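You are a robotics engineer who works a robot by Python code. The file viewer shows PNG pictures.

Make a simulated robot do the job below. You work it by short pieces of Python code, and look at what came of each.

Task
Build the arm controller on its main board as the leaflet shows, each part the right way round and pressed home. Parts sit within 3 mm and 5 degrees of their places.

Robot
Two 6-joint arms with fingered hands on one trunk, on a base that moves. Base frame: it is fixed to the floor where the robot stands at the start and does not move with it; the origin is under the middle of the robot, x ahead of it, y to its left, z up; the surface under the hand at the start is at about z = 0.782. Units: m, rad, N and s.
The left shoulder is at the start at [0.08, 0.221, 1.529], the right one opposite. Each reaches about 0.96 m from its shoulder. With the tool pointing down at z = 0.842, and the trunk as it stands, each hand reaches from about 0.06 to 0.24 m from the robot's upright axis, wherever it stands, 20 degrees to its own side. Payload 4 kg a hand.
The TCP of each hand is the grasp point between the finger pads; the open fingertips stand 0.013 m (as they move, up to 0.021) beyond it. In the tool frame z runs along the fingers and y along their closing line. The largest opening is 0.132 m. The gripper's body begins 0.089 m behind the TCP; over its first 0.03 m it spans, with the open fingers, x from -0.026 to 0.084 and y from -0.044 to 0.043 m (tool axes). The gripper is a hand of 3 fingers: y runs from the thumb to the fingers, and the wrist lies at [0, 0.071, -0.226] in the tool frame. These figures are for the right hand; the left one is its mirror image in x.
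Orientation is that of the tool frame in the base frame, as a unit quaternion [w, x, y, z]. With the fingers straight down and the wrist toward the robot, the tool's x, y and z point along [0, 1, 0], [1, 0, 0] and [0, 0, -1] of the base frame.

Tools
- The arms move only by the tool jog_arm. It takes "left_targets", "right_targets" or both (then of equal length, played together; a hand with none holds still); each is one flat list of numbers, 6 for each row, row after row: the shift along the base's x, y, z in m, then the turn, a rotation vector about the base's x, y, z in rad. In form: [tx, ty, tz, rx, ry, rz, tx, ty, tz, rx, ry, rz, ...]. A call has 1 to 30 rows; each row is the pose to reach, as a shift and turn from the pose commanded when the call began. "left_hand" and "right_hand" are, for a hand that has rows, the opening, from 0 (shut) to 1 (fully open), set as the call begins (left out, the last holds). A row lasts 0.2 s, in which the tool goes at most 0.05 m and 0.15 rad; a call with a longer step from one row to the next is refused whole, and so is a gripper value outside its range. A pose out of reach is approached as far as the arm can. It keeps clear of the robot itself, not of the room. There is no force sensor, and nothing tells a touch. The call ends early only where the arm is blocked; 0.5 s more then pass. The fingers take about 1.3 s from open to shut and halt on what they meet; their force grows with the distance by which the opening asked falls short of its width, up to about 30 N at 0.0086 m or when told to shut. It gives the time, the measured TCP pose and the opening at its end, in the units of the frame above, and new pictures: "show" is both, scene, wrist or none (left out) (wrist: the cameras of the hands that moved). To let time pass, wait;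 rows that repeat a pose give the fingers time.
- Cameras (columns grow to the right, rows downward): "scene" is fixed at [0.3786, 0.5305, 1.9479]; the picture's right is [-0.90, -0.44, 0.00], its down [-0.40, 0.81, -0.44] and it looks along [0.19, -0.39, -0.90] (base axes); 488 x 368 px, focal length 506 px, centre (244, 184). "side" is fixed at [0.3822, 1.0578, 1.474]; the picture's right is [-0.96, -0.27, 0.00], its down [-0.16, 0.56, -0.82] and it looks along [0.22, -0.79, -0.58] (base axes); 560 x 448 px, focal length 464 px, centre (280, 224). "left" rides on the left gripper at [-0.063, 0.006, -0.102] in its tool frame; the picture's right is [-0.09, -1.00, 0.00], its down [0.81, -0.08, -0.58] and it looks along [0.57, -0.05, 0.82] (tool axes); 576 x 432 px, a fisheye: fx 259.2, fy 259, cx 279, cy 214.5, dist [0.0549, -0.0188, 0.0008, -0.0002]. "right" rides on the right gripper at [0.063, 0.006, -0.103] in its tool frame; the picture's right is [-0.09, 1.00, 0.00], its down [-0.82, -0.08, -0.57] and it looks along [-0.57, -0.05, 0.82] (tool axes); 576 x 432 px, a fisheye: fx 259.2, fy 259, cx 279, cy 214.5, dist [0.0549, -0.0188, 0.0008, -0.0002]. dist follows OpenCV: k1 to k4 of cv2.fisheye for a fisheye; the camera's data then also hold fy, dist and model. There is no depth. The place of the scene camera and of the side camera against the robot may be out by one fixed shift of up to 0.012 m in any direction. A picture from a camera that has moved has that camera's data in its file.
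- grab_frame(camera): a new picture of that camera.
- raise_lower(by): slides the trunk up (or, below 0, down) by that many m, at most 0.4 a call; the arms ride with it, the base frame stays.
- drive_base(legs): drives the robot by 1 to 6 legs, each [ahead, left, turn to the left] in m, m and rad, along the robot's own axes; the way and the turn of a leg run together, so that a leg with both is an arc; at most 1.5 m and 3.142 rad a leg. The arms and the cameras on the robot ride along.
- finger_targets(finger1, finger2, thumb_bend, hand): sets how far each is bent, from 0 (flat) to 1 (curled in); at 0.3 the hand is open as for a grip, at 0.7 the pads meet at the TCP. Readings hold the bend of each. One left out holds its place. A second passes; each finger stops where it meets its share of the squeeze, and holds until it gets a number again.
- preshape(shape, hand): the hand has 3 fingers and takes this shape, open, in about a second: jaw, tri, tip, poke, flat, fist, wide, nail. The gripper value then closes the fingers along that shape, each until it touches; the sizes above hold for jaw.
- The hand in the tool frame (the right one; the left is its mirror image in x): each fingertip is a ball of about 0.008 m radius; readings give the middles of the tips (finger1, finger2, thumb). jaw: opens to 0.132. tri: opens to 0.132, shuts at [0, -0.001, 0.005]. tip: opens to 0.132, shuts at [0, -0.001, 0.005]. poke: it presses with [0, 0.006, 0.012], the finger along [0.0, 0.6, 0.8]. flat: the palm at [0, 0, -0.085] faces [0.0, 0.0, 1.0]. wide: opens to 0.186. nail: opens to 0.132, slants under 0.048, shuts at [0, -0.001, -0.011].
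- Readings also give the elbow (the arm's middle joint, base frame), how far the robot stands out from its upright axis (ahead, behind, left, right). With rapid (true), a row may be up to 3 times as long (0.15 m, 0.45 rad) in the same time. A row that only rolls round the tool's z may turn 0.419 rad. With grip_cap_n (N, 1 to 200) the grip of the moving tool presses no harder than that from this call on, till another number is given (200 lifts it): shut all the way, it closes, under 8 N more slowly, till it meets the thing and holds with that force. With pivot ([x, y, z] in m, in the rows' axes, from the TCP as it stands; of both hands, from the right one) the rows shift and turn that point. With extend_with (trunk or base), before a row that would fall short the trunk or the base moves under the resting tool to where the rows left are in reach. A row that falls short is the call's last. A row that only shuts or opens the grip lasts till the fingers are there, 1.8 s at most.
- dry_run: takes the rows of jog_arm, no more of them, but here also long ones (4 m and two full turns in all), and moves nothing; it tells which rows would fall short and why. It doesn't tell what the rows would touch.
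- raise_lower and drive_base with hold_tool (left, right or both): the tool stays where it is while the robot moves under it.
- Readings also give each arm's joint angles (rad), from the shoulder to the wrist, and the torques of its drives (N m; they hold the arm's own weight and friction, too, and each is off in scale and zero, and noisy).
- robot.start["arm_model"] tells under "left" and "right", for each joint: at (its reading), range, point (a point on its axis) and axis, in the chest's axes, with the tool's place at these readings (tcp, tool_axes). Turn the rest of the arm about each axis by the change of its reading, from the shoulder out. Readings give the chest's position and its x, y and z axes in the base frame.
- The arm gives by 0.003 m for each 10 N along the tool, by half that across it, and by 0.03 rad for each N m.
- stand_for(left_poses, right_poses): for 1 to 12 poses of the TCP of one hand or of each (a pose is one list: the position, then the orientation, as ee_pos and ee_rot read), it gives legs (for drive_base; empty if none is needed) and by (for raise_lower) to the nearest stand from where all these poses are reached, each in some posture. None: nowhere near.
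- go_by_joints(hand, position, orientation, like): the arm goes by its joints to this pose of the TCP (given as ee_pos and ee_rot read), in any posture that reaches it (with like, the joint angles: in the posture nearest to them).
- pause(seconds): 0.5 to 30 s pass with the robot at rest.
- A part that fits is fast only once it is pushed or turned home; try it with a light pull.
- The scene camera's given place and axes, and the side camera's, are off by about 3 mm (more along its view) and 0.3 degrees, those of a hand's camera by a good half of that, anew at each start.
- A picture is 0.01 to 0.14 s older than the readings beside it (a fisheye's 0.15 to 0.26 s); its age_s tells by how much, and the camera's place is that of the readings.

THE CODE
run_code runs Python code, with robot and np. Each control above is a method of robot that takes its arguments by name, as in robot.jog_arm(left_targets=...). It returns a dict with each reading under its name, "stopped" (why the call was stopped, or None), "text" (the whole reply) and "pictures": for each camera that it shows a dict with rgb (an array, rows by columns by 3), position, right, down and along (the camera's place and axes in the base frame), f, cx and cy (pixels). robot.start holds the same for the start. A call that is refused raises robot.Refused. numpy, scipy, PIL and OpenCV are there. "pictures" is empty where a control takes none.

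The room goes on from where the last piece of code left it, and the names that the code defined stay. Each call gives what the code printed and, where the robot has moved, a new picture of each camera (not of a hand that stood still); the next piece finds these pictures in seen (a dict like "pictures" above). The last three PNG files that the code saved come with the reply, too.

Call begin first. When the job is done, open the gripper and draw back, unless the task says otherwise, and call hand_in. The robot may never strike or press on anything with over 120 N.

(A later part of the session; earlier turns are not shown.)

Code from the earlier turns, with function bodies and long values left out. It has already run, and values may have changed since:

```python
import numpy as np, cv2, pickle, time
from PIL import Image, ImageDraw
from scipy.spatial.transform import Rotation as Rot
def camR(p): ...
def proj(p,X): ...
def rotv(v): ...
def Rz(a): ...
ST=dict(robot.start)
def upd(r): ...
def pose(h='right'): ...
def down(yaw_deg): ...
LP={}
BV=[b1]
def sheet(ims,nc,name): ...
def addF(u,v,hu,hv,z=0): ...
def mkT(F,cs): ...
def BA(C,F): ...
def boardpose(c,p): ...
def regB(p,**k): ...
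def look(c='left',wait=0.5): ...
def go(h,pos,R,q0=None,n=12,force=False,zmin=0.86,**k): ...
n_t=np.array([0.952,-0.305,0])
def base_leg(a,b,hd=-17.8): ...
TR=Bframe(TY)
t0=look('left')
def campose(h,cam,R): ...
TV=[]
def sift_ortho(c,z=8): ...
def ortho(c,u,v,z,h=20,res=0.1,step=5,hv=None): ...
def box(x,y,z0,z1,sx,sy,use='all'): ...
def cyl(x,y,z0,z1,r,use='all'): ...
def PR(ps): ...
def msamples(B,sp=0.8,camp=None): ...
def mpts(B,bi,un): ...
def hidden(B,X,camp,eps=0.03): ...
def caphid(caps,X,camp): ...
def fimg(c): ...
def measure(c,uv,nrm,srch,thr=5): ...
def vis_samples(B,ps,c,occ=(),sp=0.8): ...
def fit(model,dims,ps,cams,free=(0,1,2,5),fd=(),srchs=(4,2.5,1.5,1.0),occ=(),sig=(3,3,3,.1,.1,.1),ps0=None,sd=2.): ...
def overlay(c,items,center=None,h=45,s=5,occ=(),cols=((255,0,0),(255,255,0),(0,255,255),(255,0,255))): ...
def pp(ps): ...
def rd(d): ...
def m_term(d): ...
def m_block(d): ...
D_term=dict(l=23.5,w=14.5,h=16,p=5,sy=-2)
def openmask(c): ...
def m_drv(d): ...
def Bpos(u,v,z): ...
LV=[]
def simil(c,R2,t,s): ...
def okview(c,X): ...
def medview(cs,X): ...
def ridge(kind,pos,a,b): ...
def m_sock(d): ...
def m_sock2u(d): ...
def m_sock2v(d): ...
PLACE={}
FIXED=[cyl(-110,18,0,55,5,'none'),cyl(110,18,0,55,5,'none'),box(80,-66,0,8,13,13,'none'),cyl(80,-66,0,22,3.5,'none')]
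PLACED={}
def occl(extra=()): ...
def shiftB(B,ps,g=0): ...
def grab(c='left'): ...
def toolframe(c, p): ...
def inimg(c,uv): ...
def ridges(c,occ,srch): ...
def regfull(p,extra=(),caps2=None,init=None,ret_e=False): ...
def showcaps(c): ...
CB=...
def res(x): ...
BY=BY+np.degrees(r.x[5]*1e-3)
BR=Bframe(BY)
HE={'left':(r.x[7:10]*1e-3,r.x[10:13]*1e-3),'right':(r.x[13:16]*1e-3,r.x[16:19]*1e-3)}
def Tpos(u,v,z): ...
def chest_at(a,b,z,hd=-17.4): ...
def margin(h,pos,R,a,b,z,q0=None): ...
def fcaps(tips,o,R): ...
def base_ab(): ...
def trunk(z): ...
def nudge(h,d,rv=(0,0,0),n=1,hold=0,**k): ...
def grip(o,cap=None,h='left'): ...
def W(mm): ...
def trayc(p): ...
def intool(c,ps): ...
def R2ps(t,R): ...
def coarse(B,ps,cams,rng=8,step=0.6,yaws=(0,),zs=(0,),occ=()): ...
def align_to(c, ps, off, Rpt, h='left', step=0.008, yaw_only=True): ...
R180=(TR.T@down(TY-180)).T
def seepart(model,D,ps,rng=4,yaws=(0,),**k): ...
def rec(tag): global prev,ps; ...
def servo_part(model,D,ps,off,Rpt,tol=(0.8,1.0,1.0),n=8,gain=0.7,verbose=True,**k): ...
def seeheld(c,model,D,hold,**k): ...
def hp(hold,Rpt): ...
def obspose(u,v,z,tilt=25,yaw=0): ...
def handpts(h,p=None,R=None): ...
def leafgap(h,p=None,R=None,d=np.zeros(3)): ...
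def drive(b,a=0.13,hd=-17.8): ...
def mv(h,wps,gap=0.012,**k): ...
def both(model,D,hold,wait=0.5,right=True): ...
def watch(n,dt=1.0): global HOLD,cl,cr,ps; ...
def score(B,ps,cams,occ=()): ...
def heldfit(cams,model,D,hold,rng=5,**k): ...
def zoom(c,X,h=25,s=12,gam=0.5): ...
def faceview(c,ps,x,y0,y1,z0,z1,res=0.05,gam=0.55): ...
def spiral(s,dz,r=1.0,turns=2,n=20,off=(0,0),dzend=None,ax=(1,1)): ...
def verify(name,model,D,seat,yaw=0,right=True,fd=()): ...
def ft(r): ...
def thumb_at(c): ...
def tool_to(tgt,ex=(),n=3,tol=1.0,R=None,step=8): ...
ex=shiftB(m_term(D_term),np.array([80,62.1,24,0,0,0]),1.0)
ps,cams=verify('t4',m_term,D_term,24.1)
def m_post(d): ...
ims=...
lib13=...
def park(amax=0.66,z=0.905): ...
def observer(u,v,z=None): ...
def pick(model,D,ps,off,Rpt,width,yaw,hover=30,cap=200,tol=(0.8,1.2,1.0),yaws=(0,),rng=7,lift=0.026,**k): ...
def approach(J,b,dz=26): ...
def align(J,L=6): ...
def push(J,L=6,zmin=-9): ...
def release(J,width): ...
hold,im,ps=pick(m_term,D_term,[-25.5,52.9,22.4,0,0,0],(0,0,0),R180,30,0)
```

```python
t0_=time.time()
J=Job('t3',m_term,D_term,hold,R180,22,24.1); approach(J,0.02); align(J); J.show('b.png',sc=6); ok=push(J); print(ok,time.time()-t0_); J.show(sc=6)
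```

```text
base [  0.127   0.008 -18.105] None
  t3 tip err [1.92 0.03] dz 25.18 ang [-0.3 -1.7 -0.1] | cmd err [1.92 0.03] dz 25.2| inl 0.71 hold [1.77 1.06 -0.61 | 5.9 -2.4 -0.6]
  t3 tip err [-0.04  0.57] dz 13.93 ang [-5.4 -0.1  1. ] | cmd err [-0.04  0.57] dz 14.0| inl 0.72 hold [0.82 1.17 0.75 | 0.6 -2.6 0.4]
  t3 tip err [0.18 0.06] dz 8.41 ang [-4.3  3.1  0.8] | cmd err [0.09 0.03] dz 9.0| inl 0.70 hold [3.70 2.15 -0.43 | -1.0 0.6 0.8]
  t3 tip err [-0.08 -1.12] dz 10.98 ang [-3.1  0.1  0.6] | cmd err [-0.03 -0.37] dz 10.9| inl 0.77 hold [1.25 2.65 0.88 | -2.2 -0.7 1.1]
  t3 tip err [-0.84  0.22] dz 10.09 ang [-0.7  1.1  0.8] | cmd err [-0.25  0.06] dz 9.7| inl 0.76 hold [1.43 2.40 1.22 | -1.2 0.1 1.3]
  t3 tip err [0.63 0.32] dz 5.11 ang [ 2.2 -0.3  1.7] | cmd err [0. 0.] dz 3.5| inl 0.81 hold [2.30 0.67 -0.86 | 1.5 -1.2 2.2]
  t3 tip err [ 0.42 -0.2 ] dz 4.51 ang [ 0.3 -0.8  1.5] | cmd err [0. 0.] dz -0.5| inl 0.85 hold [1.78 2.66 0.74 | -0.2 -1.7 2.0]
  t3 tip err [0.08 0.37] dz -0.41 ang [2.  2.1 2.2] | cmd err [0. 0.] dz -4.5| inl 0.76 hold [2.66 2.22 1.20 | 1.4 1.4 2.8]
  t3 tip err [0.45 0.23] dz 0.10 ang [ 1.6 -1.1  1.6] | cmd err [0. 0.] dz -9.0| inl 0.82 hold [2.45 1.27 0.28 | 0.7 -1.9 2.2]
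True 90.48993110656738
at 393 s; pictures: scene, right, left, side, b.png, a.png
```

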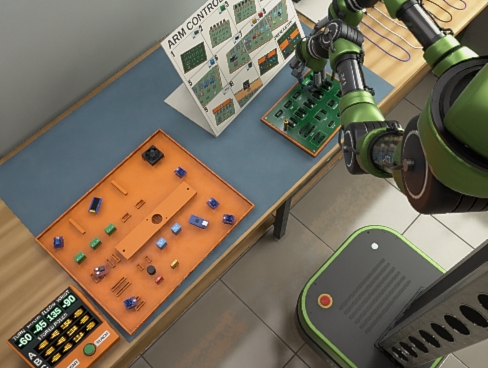

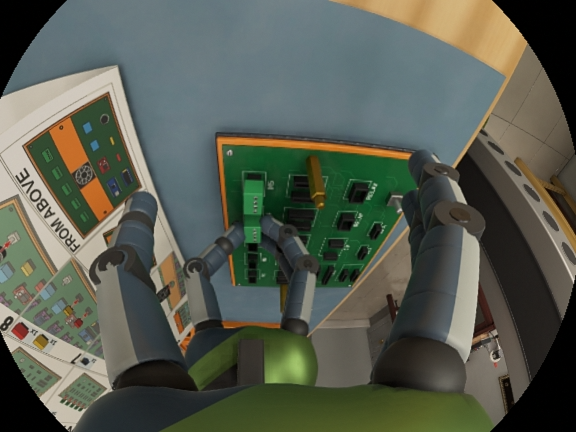

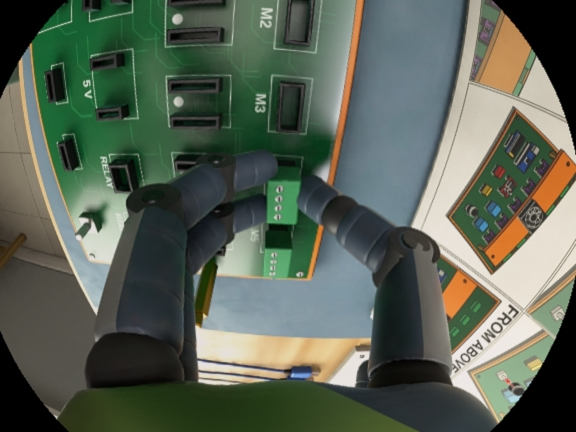

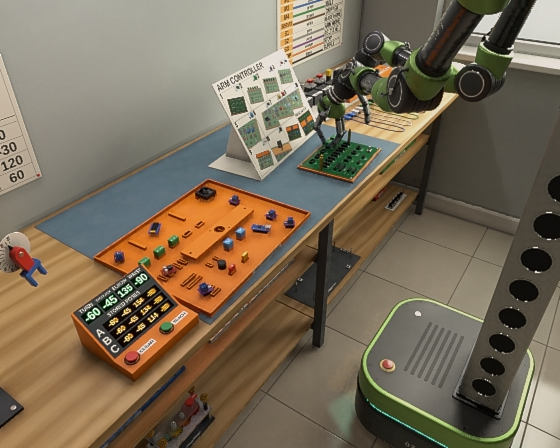

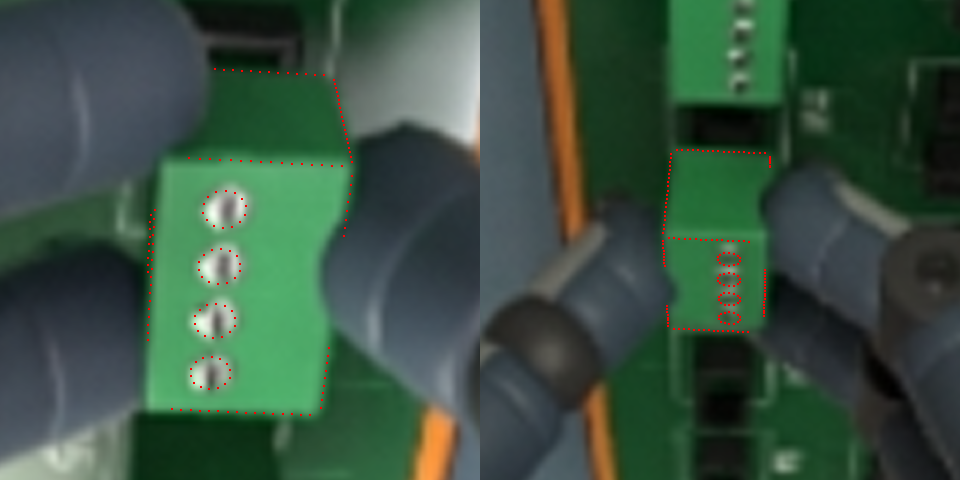

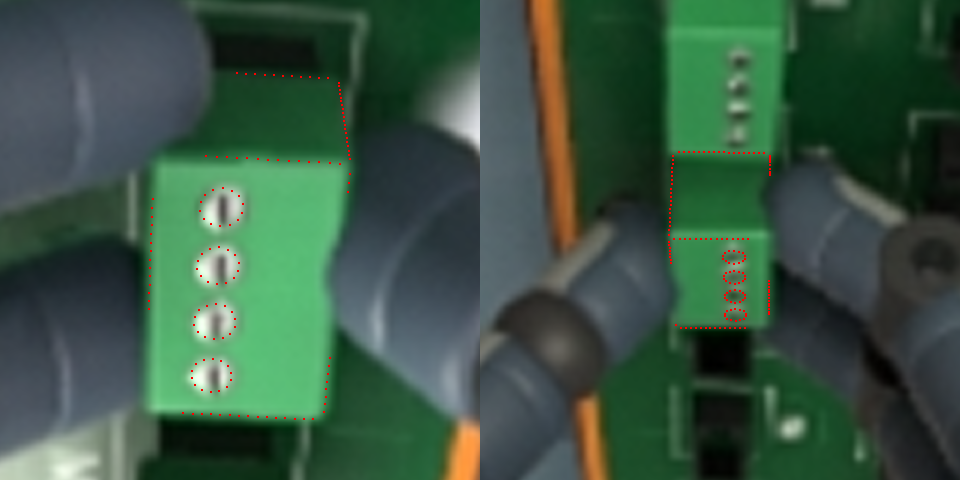

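```python
release(J,26); ps,cams=verify('t3',m_term,D_term,24.1); PLACED['t3']=shiftB(m_term(D_term)[:1],np.array([*PLACE['t3'],24.1,0,0,0]))
MOUNT={}
for h,L in(('left',LV+TV+[t0]),('right',BV+list(LP.values()))):
    t=np.array([p['tcp'][1].T@(p['position']-p['tcp'][0]) for p in L]); Rs=Rot.from_matrix([p['tcp'][1].T@camR(p) for p in L]); Rm=Rs.mean()
    print(h,t.mean(0)*1000,t.std(0)*1000,(Rs*Rm.inv()).as_rotvec().std(0)*1000)
    MOUNT[h]=((t.mean(0)+HE[h][0])*1000,rotv(HE[h][1])@Rm.as_matrix())
def toolframe(c,p):
    t,M=MOUNT[p['hand']]; R=camR(c)@M.T; return c['position']-R@t,R
prev=None
for d in [(0,0,0),(1,0,0),(1,0,0),(-2,0,0),(0,1,0),(0,-1,0),(0,0,2),(0,0,-2),(.4,0,0),(.4,0,0),(0,.4,0),(0,.4,0)]:
    nudge('left',BR@np.array(d)/1000); c=regfull(look('left')); o,R=toolframe(c,c['raw'])
    if prev is not None: print(d,(o-prev).round(2))
    prev=o
```

```text
VERIFY t3 off [-0.56 -0.37 1.88 | 0.2 -0.2 1.6] {'n': 415, 'inl': 0.66, 'med': 0.25} 
left [ -63.5177    5.7619 -102.5249] [0.953  0.8069 0.9616] [1.8542 1.0657 1.3688]
right [  63.5942    5.6599 -101.847 ] [0.7439 0.8845 0.7831] [1.4461 1.4807 1.3183]
(1, 0, 0) [1.6  0.15 0.14]
(1, 0, 0) [ 1.27  0.31 -0.91]
(-2, 0, 0) [-1.97 -0.23  1.12]
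(0, 1, 0) [-0.52  1.03  0.13]
(0, -1, 0) [0.03 0.01 0.05]
(0, 0, 2) [ 0.93 -0.61  2.13]
(0, 0, -2) [-0.33 -0.14 -2.59]
(0.4, 0, 0) [ 0.24  0.19 -0.01]
(0.4, 0, 0) [0.03 0.04 0.03]
(0, 0.4, 0) [ 0.18  0.21 -0.96]
(0, 0.4, 0) [0.15 0.31 0.12]
at 409 s; pictures: scene, left, side
```

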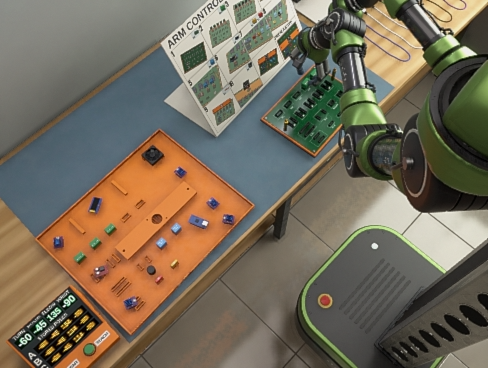

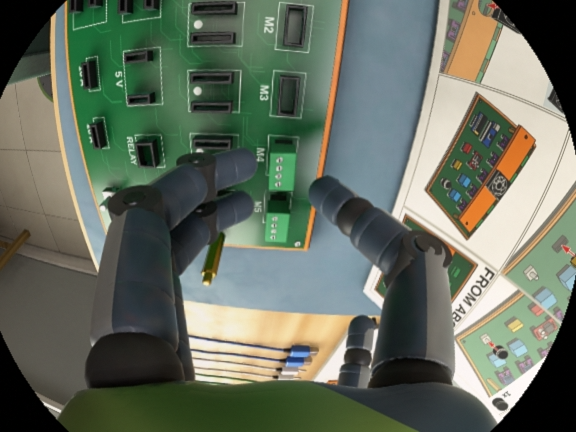

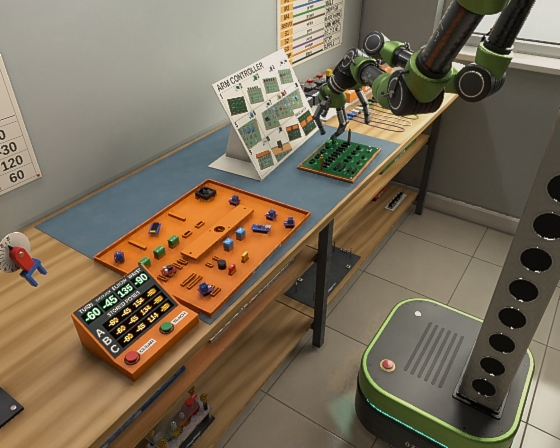

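```python
PLACED.pop('t3')
ps,cams=verify('t3',m_term,D_term,24.1)
sheet([overlay(c,[(m_term(D_term),ps),(m_term(D_term),np.array([80,62.1,24.1,0,0,0]))],h=45,s=8) for c in cams],2,'a.png')
```

```text
VERIFY t3 off [0.10 -0.24 0.22 | -0.3 -0.2 1.4] {'n': 393, 'inl': 0.69, 'med': 0.24}
at 409 s; pictures: scene, side, a.png
```

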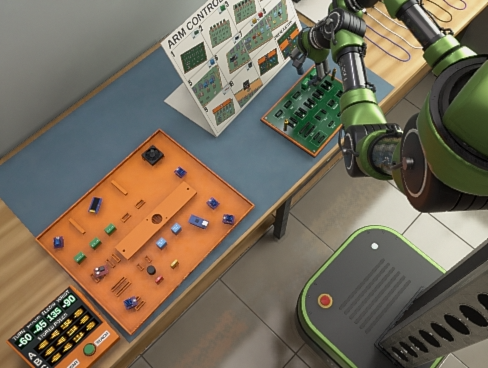

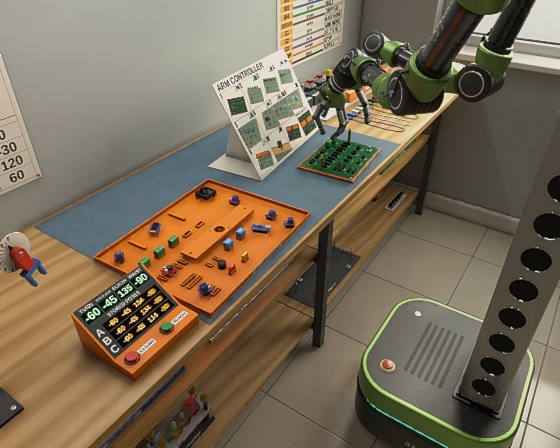

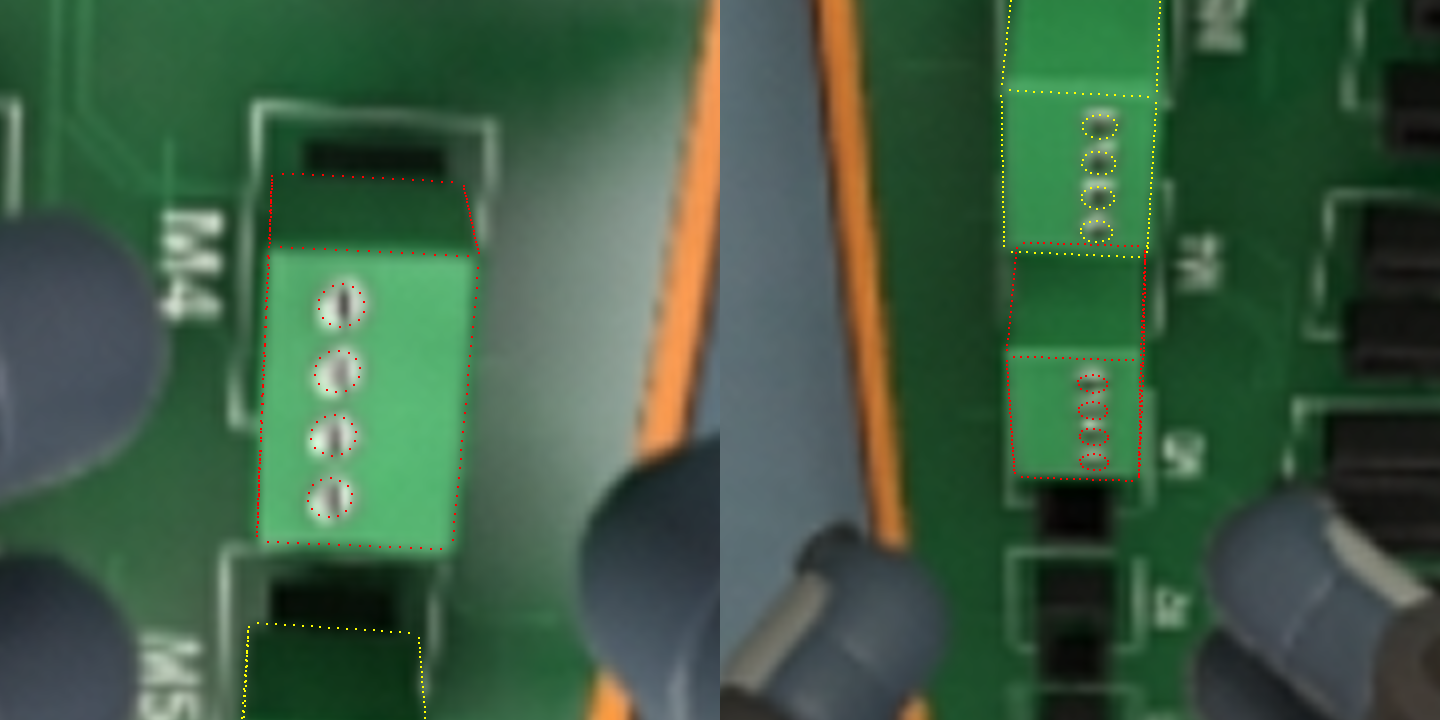

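```python
def mark(name,model,D,seat,yaw=0,n=None): PLACED[name]=shiftB(model(D)[:n],np.array([*PLACE[name],seat,0,0,np.radians(yaw)]))
mark('t3',m_term,D_term,24.1,n=1)
def do_term(name,u,v,bp,bb):
    global J
    park(); drive(bp)
    hold,im,ps=pick(m_term,D_term,[u,v,23.5,0,0,0],(0,0,-0.5),R180,30,0,tol=(0.6,0.8,0.8))
    J=Job(name,m_term,D_term,hold,R180,22,24.1); approach(J,bb); align(J); ok=push(J); print('pushed',ok); J.show(sc=5)
    if ok and J.dz<0.8:
        release(J,26); ps,cams=verify(name,m_term,D_term,24.1); mark(name,m_term,D_term,24.1,n=1)
        sheet([overlay(c,[(m_term(D_term),ps)],h=40,s=5) for c in cams],2,'a.png'); return True
do_term('t2',-73,53.5,0.52,0.04)
```

```text
base [  0.124   0.521 -17.418] None
found [-74.25 52.13 23.55 | 0.0 0.0 0.2] {'n': 180, 'inl': 0.85, 'med': 0.21}
before grip [0.25 -0.49 -0.11 | -0.2 0.3 -0.4]
width 0.0132
held [-73.12 53.36 48.96 | 3.2 1.5 3.5] [1.22 0.13 0.14 | 2.9 1.9 2.9] {'n': 129, 'inl': 0.84, 'med': 0.2, 'sc': 0.79} 0.0129
base [  0.131   0.051 -18.048] None
  t2 tip err [ 1.26 -0.33] dz 24.00 ang [-1.3 -0.3  0.7] | cmd err [ 1.26 -0.33] dz 24.0| inl 0.75 hold [1.52 1.17 -0.27 | 1.7 1.4 3.8]
  t2 tip err [ 0.28 -0.4 ] dz 12.66 ang [-1.  -0.4  0. ] | cmd err [ 0.28 -0.4 ] dz 12.7| inl 0.86 hold [1.71 1.20 -0.35 | 0.9 0.9 3.7]
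  t2 tip err [0.01 0.  ] dz 10.14 ang [-0.8  0.2  0.5] | cmd err [0. 0.] dz 9.8| inl 0.79 hold [1.52 1.12 -0.07 | 0.5 1.5 4.1]
  t2 tip err [-0.23 -0.18] dz 10.94 ang [-0.1 -0.8 -0. ] | cmd err [-0.08 -0.06] dz 10.8| inl 0.86 hold [1.53 1.20 -0.26 | 1.1 0.5 3.6]
  t2 tip err [-0.77  0.83] dz 5.50 ang [2.8 0.7 0.5] | cmd err [0. 0.] dz 3.5| inl 0.79 hold [1.74 0.65 0.35 | 4.0 2.0 4.1]
  t2 tip err [-0.26  1.27] dz 4.41 ang [ 3.9 -0.8  0.7] | cmd err [0. 0.] dz -0.5| inl 0.75 hold [1.55 0.61 0.70 | 5.0 0.6 4.3]
pushed False
at 443 s; pictures: scene, right, left, side, a.png
```

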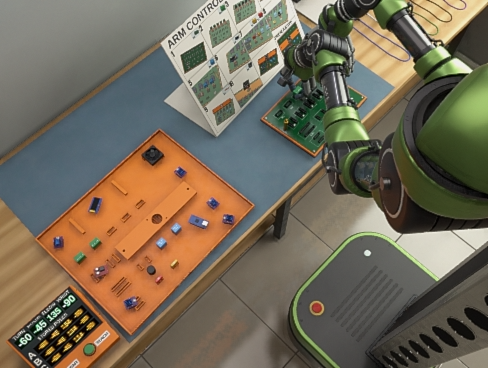

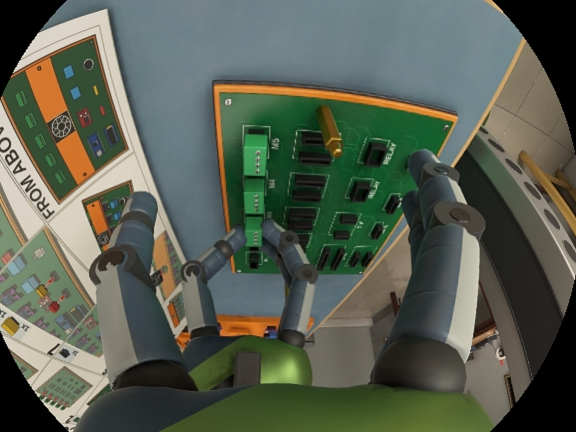

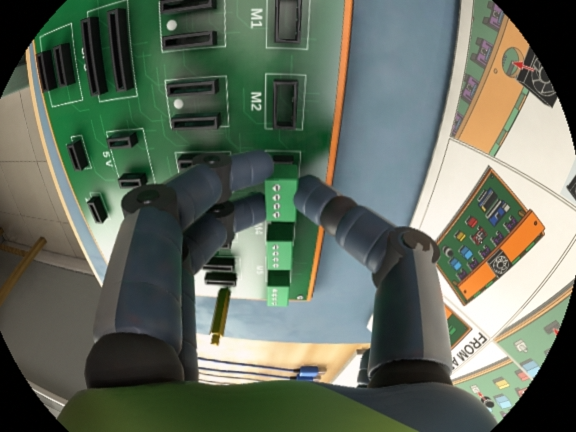

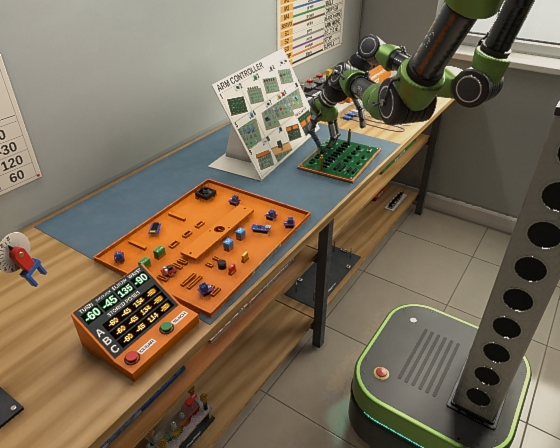

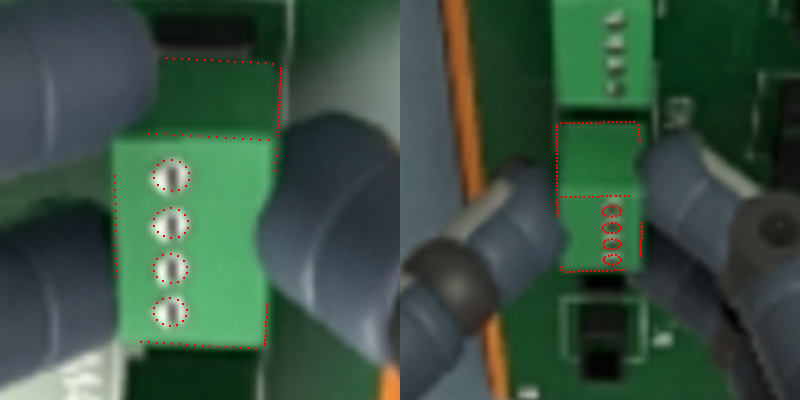

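```python
J.cmd(-2,rot=0.4,step=1); J.see(free=False)
J.cmd(-5,step=1); J.see(free=False)
if J.dz<3.5:
    J.cmd(-9,step=1.2); J.see(free=False)
J.show(sc=5)
```

```text
t2 tip err [0.1  1.28] dz 3.57 ang [ 3.1 -0.1 -0.5] | cmd err [0. 0.] dz -2.0| inl 0.76 hold [1.52 0.42 0.81 | 5.4 0.9 3.7]
  t2 tip err [-0.13  2.29] dz -0.22 ang [6.1 2.8 0.5] | cmd err [0. 0.] dz -5.0| inl 0.72 hold [2.34 0.41 0.11 | 8.4 3.8 4.7]
  t2 tip err [0.32 1.84] dz 0.29 ang [ 4.6 -1.2  0.4] | cmd err [0. 0.] dz -9.0| inl 0.78 hold [1.39 0.27 1.31 | 6.8 -0.2 4.5]
at 448 s; pictures: scene, left, side, a.png
```

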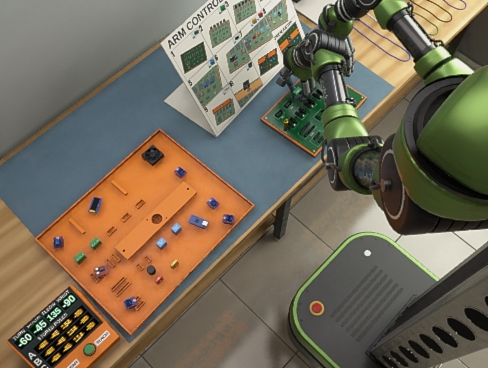

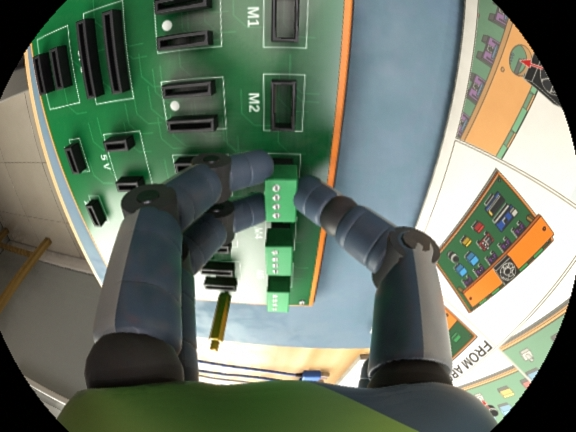

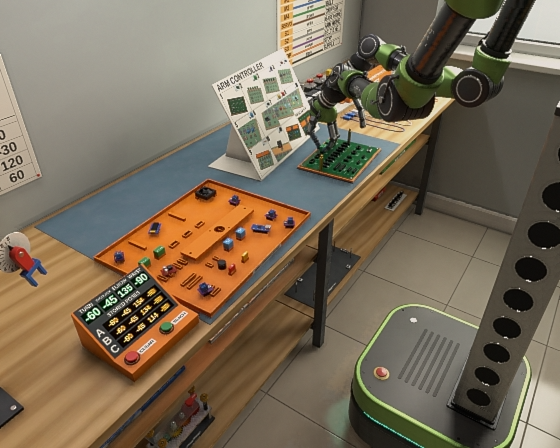

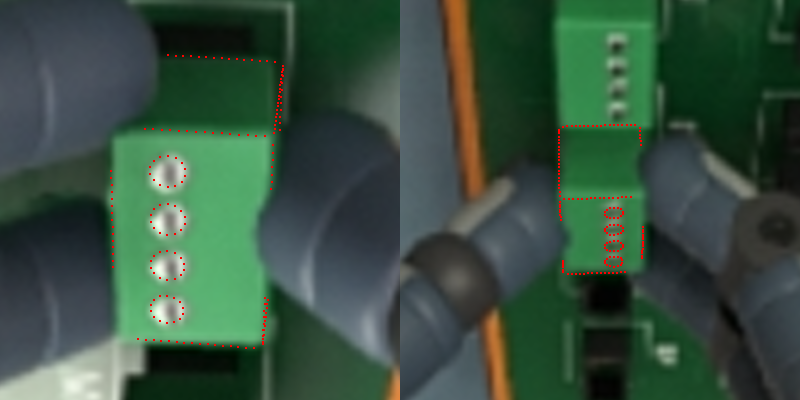

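```python
release(J,26); ps,cams=verify('t2',m_term,D_term,24.1); mark('t2',m_term,D_term,24.1,n=1)
assert abs(ps[2]-24.1)<2.5
def push(J,L=6,zmin=-9,lim=2.0):
    J.cmd(L-2.5,step=1.0); J.see(free=False)
    if np.abs(J.err).max()>lim: return False
    J.cmd(L-6.5,step=1.0); J.see(free=False)
    if np.abs(J.err).max()>lim or np.abs(J.ang).max()>7: return False
    J.cmd(L-10.5,step=1.0); J.see(free=False)
    if J.dz>L-1.6: return False
    z=L-10.5
    while z>zmin+0.1 or (J.dz>0.7 and z>-14):
        z=max(z-4.5,min(zmin,z-2)); J.cmd(z,step=1.2); J.see(free=False)
    return True
do_term('t1',-122,52.5,0.57,0.06)
```

```text
VERIFY t2 off [0.10 -0.06 0.42 | 0.3 -0.4 2.3] {'n': 367, 'inl': 0.75, 'med': 0.27} 
base [  0.128   0.568 -17.131] None
found [-122.20 52.32 23.49 | 0.0 0.0 0.5] {'n': 186, 'inl': 0.89, 'med': 0.21}
before grip [0.45 0.13 0.60 | 0.4 0.1 0.1]
width 0.0114
held [-120.12 51.53 48.84 | 5.9 0.3 3.0] [1.18 -0.70 1.48 | 6.2 0.4 2.9] {'n': 153, 'inl': 0.82, 'med': 0.2, 'sc': 0.78} 0.0115
base [  0.125   0.051 -18.621] None
  t1 tip err [1.09 0.91] dz 23.95 ang [-8.4 -0.8 -0. ] | cmd err [1.09 0.91] dz 24.2| inl 0.80 hold [2.00 2.27 -0.05 | -2.0 -0.6 2.9]
  t1 tip err [ 0.42 -1.01] dz 13.74 ang [-1.8 -0.8  1.2] | cmd err [ 0.42 -1.01] dz 13.8| inl 0.86 hold [2.06 2.30 0.00 | -3.0 -1.4 4.1]
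  t1 tip err [ 0.28 -0.44] dz 8.62 ang [-0.8 -0.8  0.9] | cmd err [ 0.14 -0.22] dz 9.1| inl 0.86 hold [2.07 2.27 -0.07 | -2.9 -1.7 4.3]
  t1 tip err [-0.11 -0.03] dz 10.81 ang [0.3 0.6 0.1] | cmd err [-0.04 -0.01] dz 10.8| inl 0.89 hold [2.21 1.65 -0.18 | -2.2 -0.9 4.0]
  t1 tip err [-0.69 -0.51] dz 5.05 ang [2.4 0.2 2.4] | cmd err [0. 0.] dz 3.5| inl 0.78 hold [2.49 0.59 0.54 | -0.1 -1.1 6.3]
  t1 tip err [-1.1   0.41] dz 4.77 ang [5.3 2.4 2.8] | cmd err [0. 0.] dz -0.5| inl 0.79 hold [2.77 0.40 0.89 | 2.8 1.2 6.7]
  t1 tip err [-0.38 -0.77] dz 4.35 ang [3.4 0.9 2.8] | cmd err [0. 0.] dz -4.5| inl 0.83 hold [2.71 -0.16 1.56 | 0.8 -0.3 6.8]
  t1 tip err [ 1.12 -0.49] dz 1.23 ang [7.5 2.4 1.8] | cmd err [0. 0.] dz -9.0| inl 0.77 hold [4.07 -2.01 1.04 | 4.8 1.0 6.0]
  t1 tip err [ 0.44 -0.57] dz 2.04 ang [7.2 2.2 0.9] | cmd err [0. 0.] dz -11.0| inl 0.78 hold [3.25 -1.98 2.25 | 4.5 0.9 5.2]
  t1 tip err [0.24 0.35] dz 0.58 ang [8.2 0.1 0.4] | cmd err [0. 0.] dz -13.0| inl 0.75 hold [2.76 -1.90 3.04 | 5.6 -1.0 4.6]
pushed True
VERIFY t1 off [-0.12 -0.07 0.92 | 0.7 -0.7 0.5] {'n': 227, 'inl': 0.39, 'med': 0.27}
at 497 s; pictures: scene, right, left, side, a.png
```

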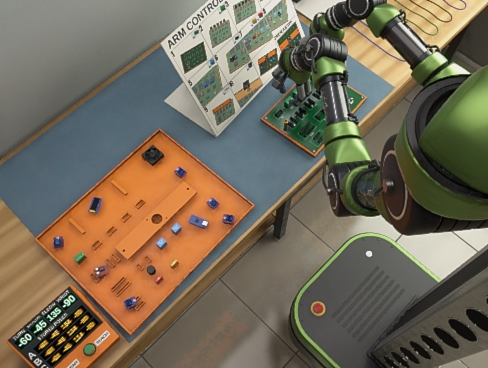

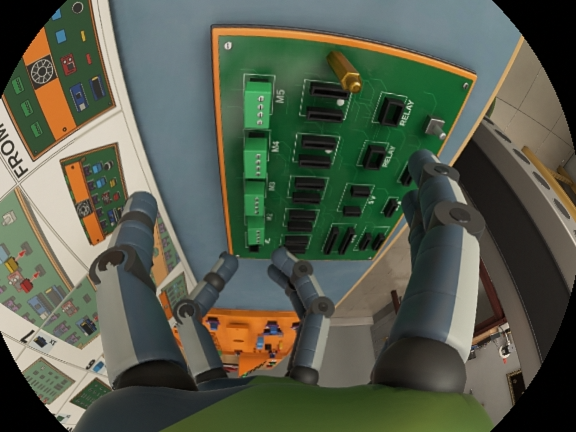

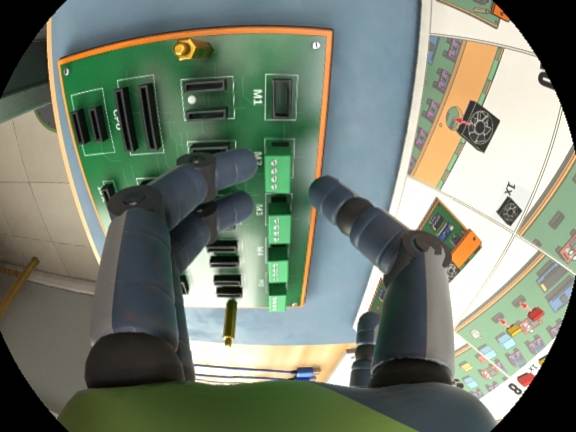

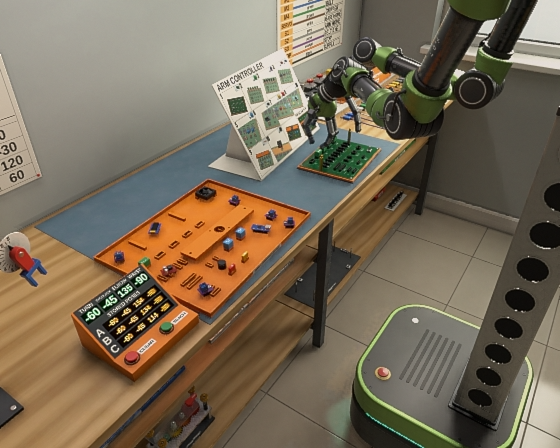

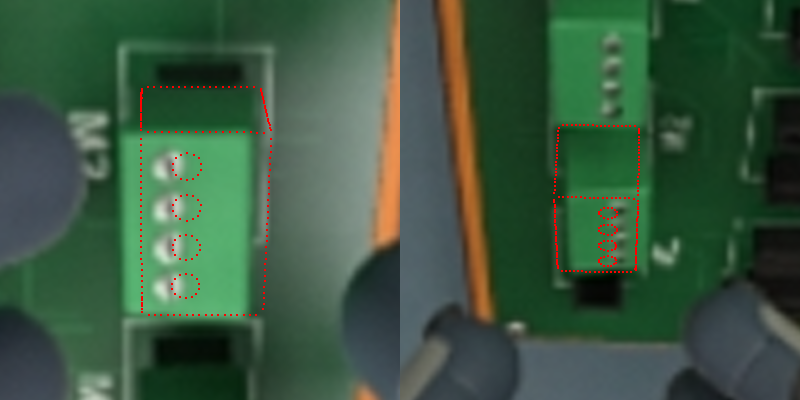

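```python
lib14=r'''
def thumbshape():
    upd(robot.preshape(shape='jaw',hand='left')); upd(robot.pause(seconds=0.5))
    upd(robot.finger_targets(finger1=1,finger2=1,thumb_bend=0.3,hand='left')); upd(robot.pause(seconds=1.2))
    upd(robot.finger_targets(thumb_bend=0.58,hand='left')); upd(robot.pause(seconds=0.5))
def press(u,v,z,depth=16,yaw=180,zsafe=72):
    R=BR.T@down(BY-yaw); tp=np.array(ST['left_fingertips'][2])*1000; tp[0]=0; cp_=tp+[0,-3,12]; o=np.array([u,v,z])-R@cp_
    p,R0=pose('left'); zz=max(zsafe,o[2]+20)
    mv('left',[(p*[1,1,0]+[0,0,max(p[2],Bpos(0,0,zz)[2])],R0),(Bpos(o[0],o[1],zz),BR@R),(Bpos(*(o+[0,0,12])),BR@R)],step=0.02)
    tool_to(o+[0,0,4],n=3,tol=0.7,R=R); t0=np.array(ST['left_joint torques'])
    nudge('left',[0,0,-(4+depth)/1000],n=14,hold=2); t1=np.array(ST['left_joint torques']); print('press',u,v,'dtorque',(t1-t0)[[1,3]].round(1),'thumb',(np.array(ST['left_fingertips'][2])*1000).round(1))
    nudge('left',[0,0,(depth+4)/1000],n=4); nudge('left',[0,0,0.025],n=2)
def verify(name,model,D,seat,yaw=0,right=True,fd=(),cams=None):
    keep=PLACED.pop(name,None)
    ps0=np.array([*PLACE[name],seat,0,0,np.radians(yaw)]); ex=shiftB(model(D),ps0,1.5)
    if cams is None:
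        pl=look('left'); cl=regfull(pl,ex); cams=[cl]
        if right: cams.append(regfull(grab('right'),ex,caps2=cl['caps']))
    best=None; pc=coarse(model(D),ps0,cams,3.5,0.5,zs=(0,1.5),occ=occl())
    for k,p in enumerate((ps0,pc,ps0+[0,0,1.5,0,0,0])):
        r=fit(model,D,p,cams,free=(0,1,2,3,4,5),sig=(1,1,3,.03,.03,.03),srchs=(2,1.3,1),occ=occl(),fd=fd); s=score(model(r[1]),r[0],cams,occl())
        if best is None or s>best[0]: best=(s,r)
    ps,d,inf=best[1]; print('VERIFY',name,'off',pp(ps-ps0),inf,'sc %.2f'%best[0],rd(d) if fd else '')
    if keep is not None: PLACED[name]=keep
    return ps,cams
'''
open('lib14.py','w').write(lib14); exec(lib14)
nudge('left',[0,0,0.03],n=2); thumbshape()
press(-40,62.1+1.0,25.5,15)
ps,cams=verify('t1',m_term,D_term,24.1)
sheet([overlay(c,[(m_term(D_term),ps)],h=40,s=6) for c in cams],2,'a.png')
```

```text
press -40 63.1 dtorque [-10.1  -8.5] thumb [  0.7 -30.3   5.1]
VERIFY t1 off [0.20 0.00 -0.07 | -0.3 0.2 0.3] {'n': 379, 'inl': 0.71, 'med': 0.28} sc 0.66
at 514 s; pictures: scene, left, side, a.png
```

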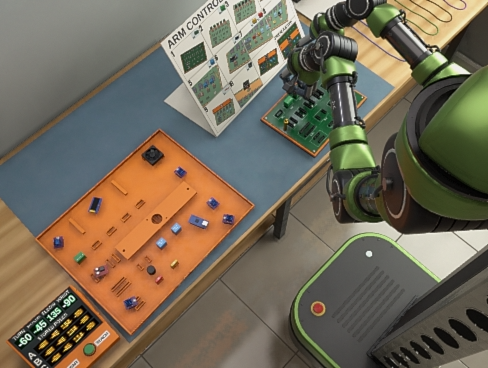

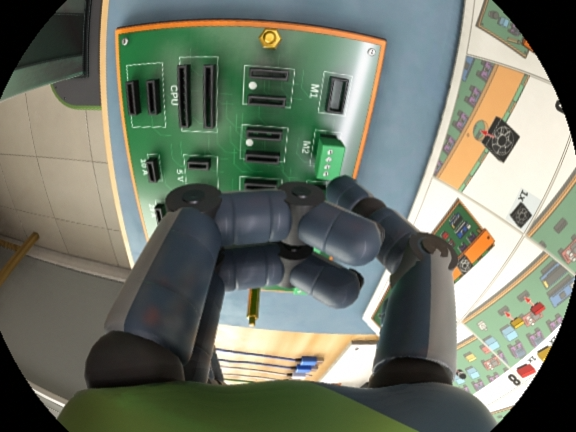

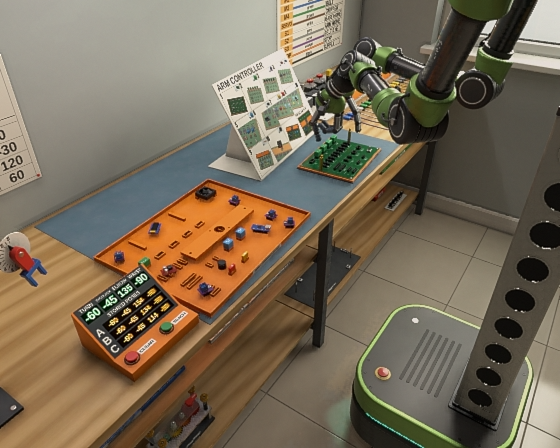

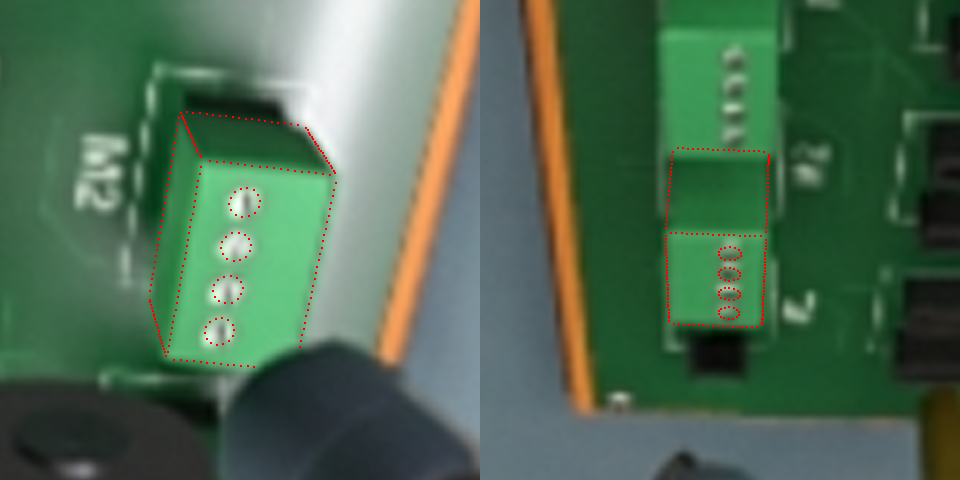

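```python
upd(robot.preshape(shape='jaw',hand='left')) if False else None
park(); upd(robot.preshape(shape='jaw',hand='left')); drive(0.61)
hold,im,ps=pick(m_term,D_term,[-170,52,23.5,0,0,0],(0,0,-2),R180,30,0,tol=(0.6,0.8,0.8))
J=Job('t0',m_term,D_term,hold,R180,22,24.1); approach(J,0.09); align(J)
def push2(J,L=6,lim=1.8,zs=None):
    for z in zs or (L-2.5,L-6.5,L-9.5,L-12):
        J.cmd(z,step=1.0); J.see(free=False)
        if np.abs(J.err).max()>lim or np.abs(J.ang).max()>5 or J.dz<1: break
    return J.dz<L-1.5
ok=push2(J); print(ok); J.show(sc=5)
```

```text
base [  0.127   0.61  -17.819] None
found [-169.13 52.12 23.64 | 0.0 0.0 -0.0] {'n': 191, 'inl': 0.88, 'med': 0.21}
before grip [0.10 0.54 2.75 | -0.0 -0.3 0.0]
width 0.0125
held [-169.80 50.00 51.16 | 5.4 0.4 5.4] [1.18 -0.63 3.59 | 5.4 0.2 5.6] {'n': 157, 'inl': 0.86, 'med': 0.22, 'sc': 0.8} 0.0124
base [  0.136   0.088 -17.361] None
  t0 tip err [-0.7  -0.86] dz 22.26 ang [-2.1 -0.   0.1] | cmd err [-0.7  -0.86] dz 22.3| inl 0.74 hold [1.87 0.76 1.98 | 3.1 -0.0 5.8]
  t0 tip err [0.93 0.66] dz 13.47 ang [-1.7 -1.7  0.9] | cmd err [0.93 0.66] dz 13.5| inl 0.81 hold [2.02 0.80 1.96 | 1.8 -1.5 6.4]
  t0 tip err [0.99 0.3 ] dz 9.52 ang [-0.7 -1.2 -0.3] | cmd err [0.5  0.15] dz 9.5| inl 0.77 hold [2.05 0.79 1.92 | 2.1 -1.9 5.8]
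  t0 tip err [0.88 0.87] dz 10.75 ang [ 2.7 -0.8 -1.3] | cmd err [0.29 0.29] dz 10.8| inl 0.81 hold [2.10 0.76 1.83 | 4.8 -1.9 4.8]
  t0 tip err [ 0.48 -0.1 ] dz 9.88 ang [-0.1 -0.3  0.5] | cmd err [ 0.14 -0.03] dz 9.6| inl 0.85 hold [2.00 0.81 2.00 | 3.5 -1.7 6.1]
  t0 tip err [0.85 0.21] dz 5.61 ang [-0.3  0.2  5.1] | cmd err [0. 0.] dz 3.5| inl 0.76 hold [3.10 0.19 2.64 | 3.2 -1.5 10.7]
False
at 553 s; pictures: scene, right, left, side, a.png
```

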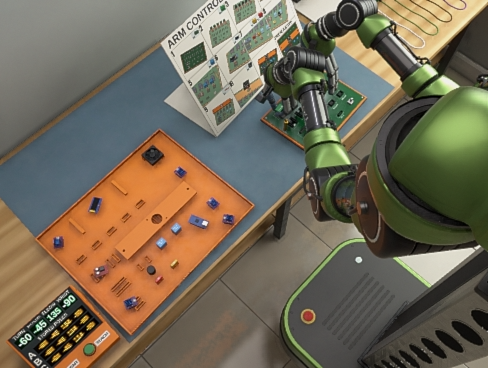

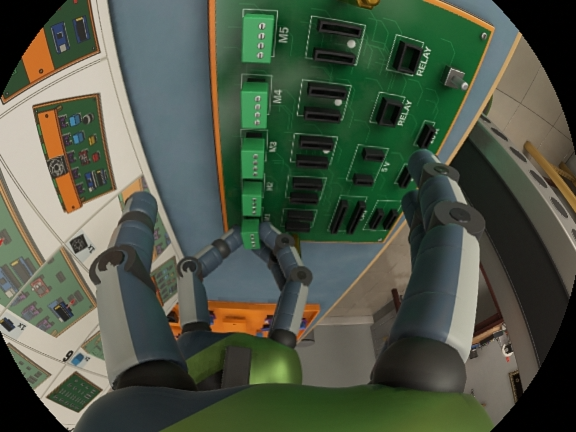

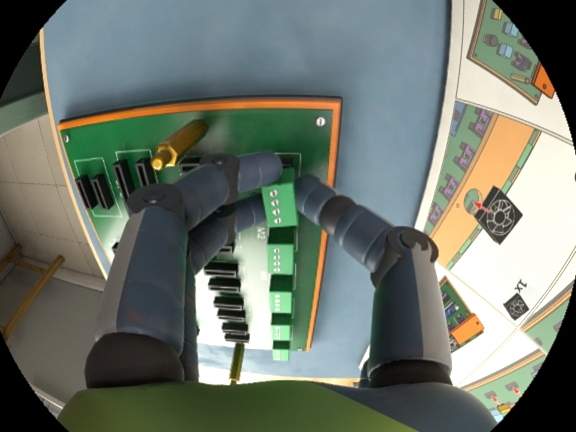

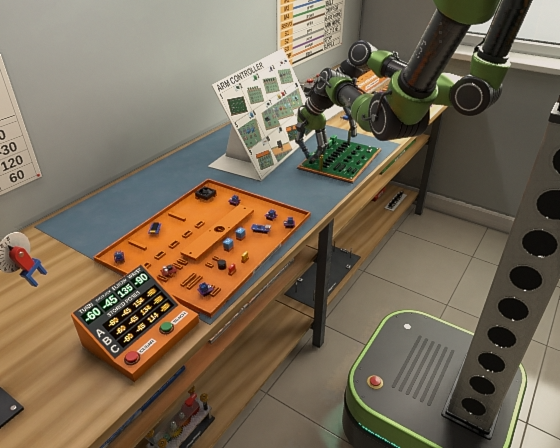

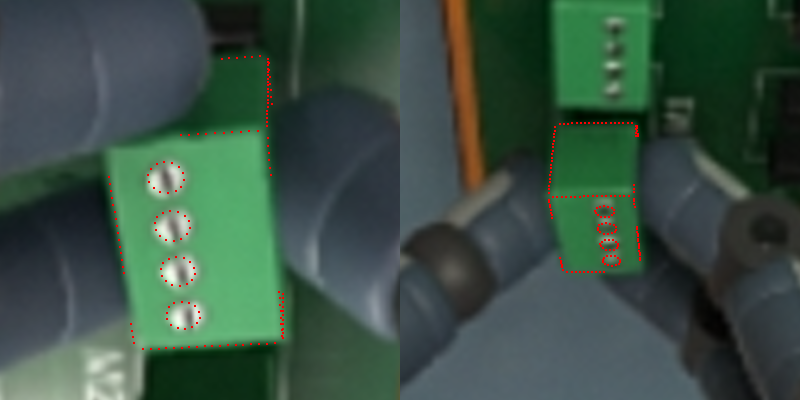

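```python
J.cmd(9,step=2); grip(0,14); J.n=0; J.see(); J.cmd(9,rot=0.9); J.n=0; J.see(); J.cmd(8.3,rot=0.6); J.see()
J.show('b.png',sc=5)
if np.abs(J.ang).max()<2.5:
    ok=push2(J); print(ok); J.show(sc=5)
```

```text
t0 tip err [ 1.84 -0.78] dz 9.45 ang [-1.7 -0.3  7.1] | cmd err [ 1.84 -0.78] dz 9.5| inl 0.72 hold [3.26 0.68 1.79 | 1.7 -2.1 12.7]
  t0 tip err [-0.17 -1.17] dz 9.17 ang [-0.6  1.   2.4] | cmd err [-0.17 -1.17] dz 9.2| inl 0.71 hold [3.26 0.72 1.75 | 1.2 -1.2 14.2]
  t0 tip err [0.31 0.41] dz 8.31 ang [ 0.  -0.5  1.3] | cmd err [0.16 0.2 ] dz 8.3| inl 0.70 hold [3.14 0.54 1.73 | 1.6 -2.3 14.5]
  t0 tip err [0.2  0.12] dz 5.15 ang [ 0.3 -0.1  1. ] | cmd err [0. 0.] dz 3.5| inl 0.74 hold [3.34 -0.10 2.55 | 1.8 -1.7 14.3]
  t0 tip err [0.39 0.26] dz 4.58 ang [ 0.3 -0.4  0.9] | cmd err [0. 0.] dz -0.5| inl 0.75 hold [3.30 -0.19 3.04 | 1.7 -2.0 14.2]
  t0 tip err [2.05 0.09] dz 1.82 ang [ 0.3 -4.7  2.5] | cmd err [0. 0.] dz -3.5| inl 0.73 hold [4.03 -0.50 1.87 | 1.6 -6.2 15.8]
True
at 564 s; pictures: scene, left, side, b.png, a.png
```

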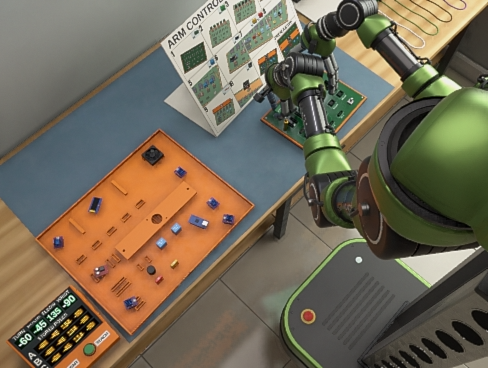

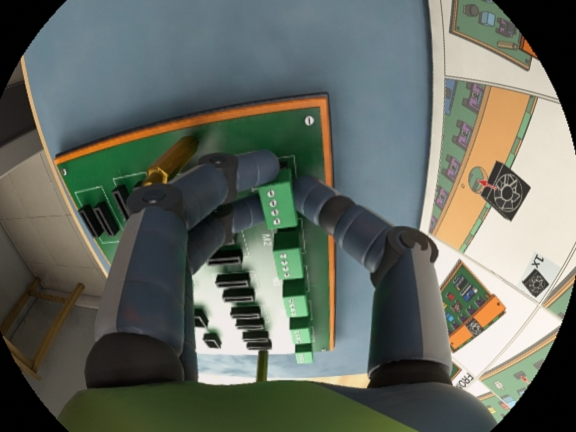

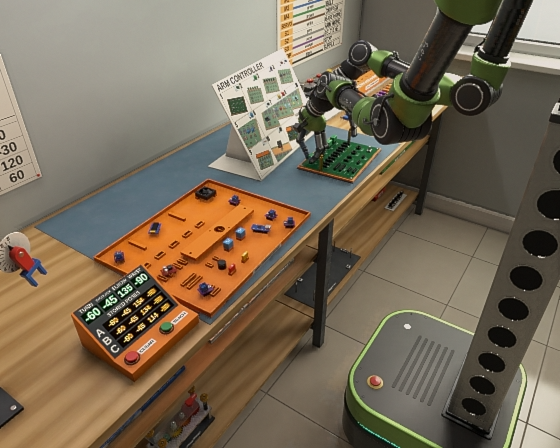

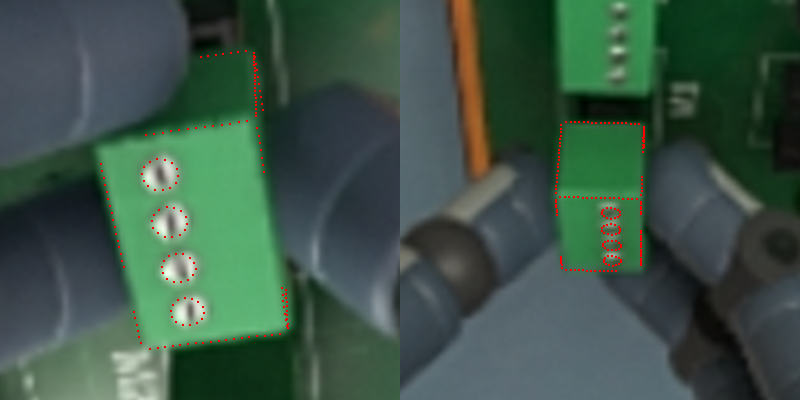

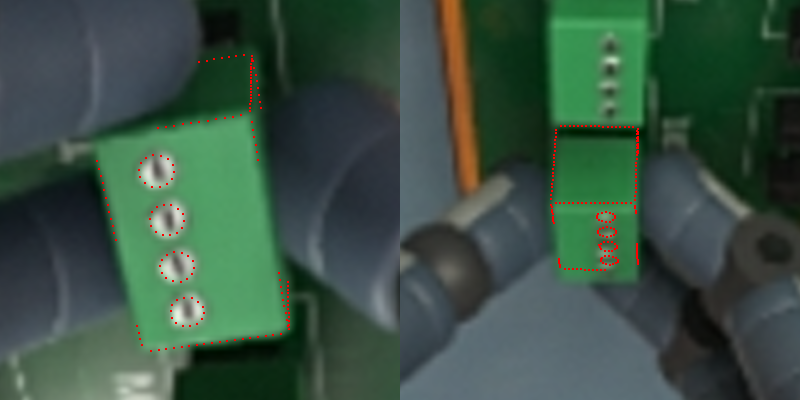

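```python
def postgap(c):
    g=99
    for a,b,r in c['caps']:
        for t in np.linspace(0,1,8):
            x=a+(b-a)*t
            for u in(-109,109):
                for z1,rr in((42,5),(50,3)): g=min(g,np.hypot(max(np.hypot(x[0]-u,x[1]-18)-rr,0),max(x[2]-z1,0))-(r-1))
    return g
print('post gap',postgap(J.cl))
J.cmd(0.5,step=2); grip(W(19),200); nudge('left',[0,0,0.03],n=5); nudge('left',[0,0,0.03],n=2)
ps,cams=verify('t0',m_term,D_term,24.1)
mv('left',[(pose('left')[0],down(BY-180))]); thumbshape()
press(ps[0],ps[1],ps[2],16+(ps[2]-24.1))
ps,cams=verify('t0',m_term,D_term,24.1); mark('t0',m_term,D_term,24.1,n=1)
sheet([overlay(c,[(m_term(D_term),ps)],h=40,s=5) for c in cams],2,'a.png')
```

```text
post gap 6.2969967151502715
VERIFY t0 off [-0.23 0.11 2.84 | -0.7 0.4 1.0] {'n': 440, 'inl': 0.7, 'med': 0.32} sc 0.62 
press -80.23113817149401 62.21003089461352 dtorque [-11.3 -10.4] thumb [  0.1 -32.6   3.5]
VERIFY t0 off [0.24 -0.12 0.44 | -0.1 0.5 0.6] {'n': 411, 'inl': 0.84, 'med': 0.16} sc 0.72
at 585 s; pictures: scene, left, side, a.png
```

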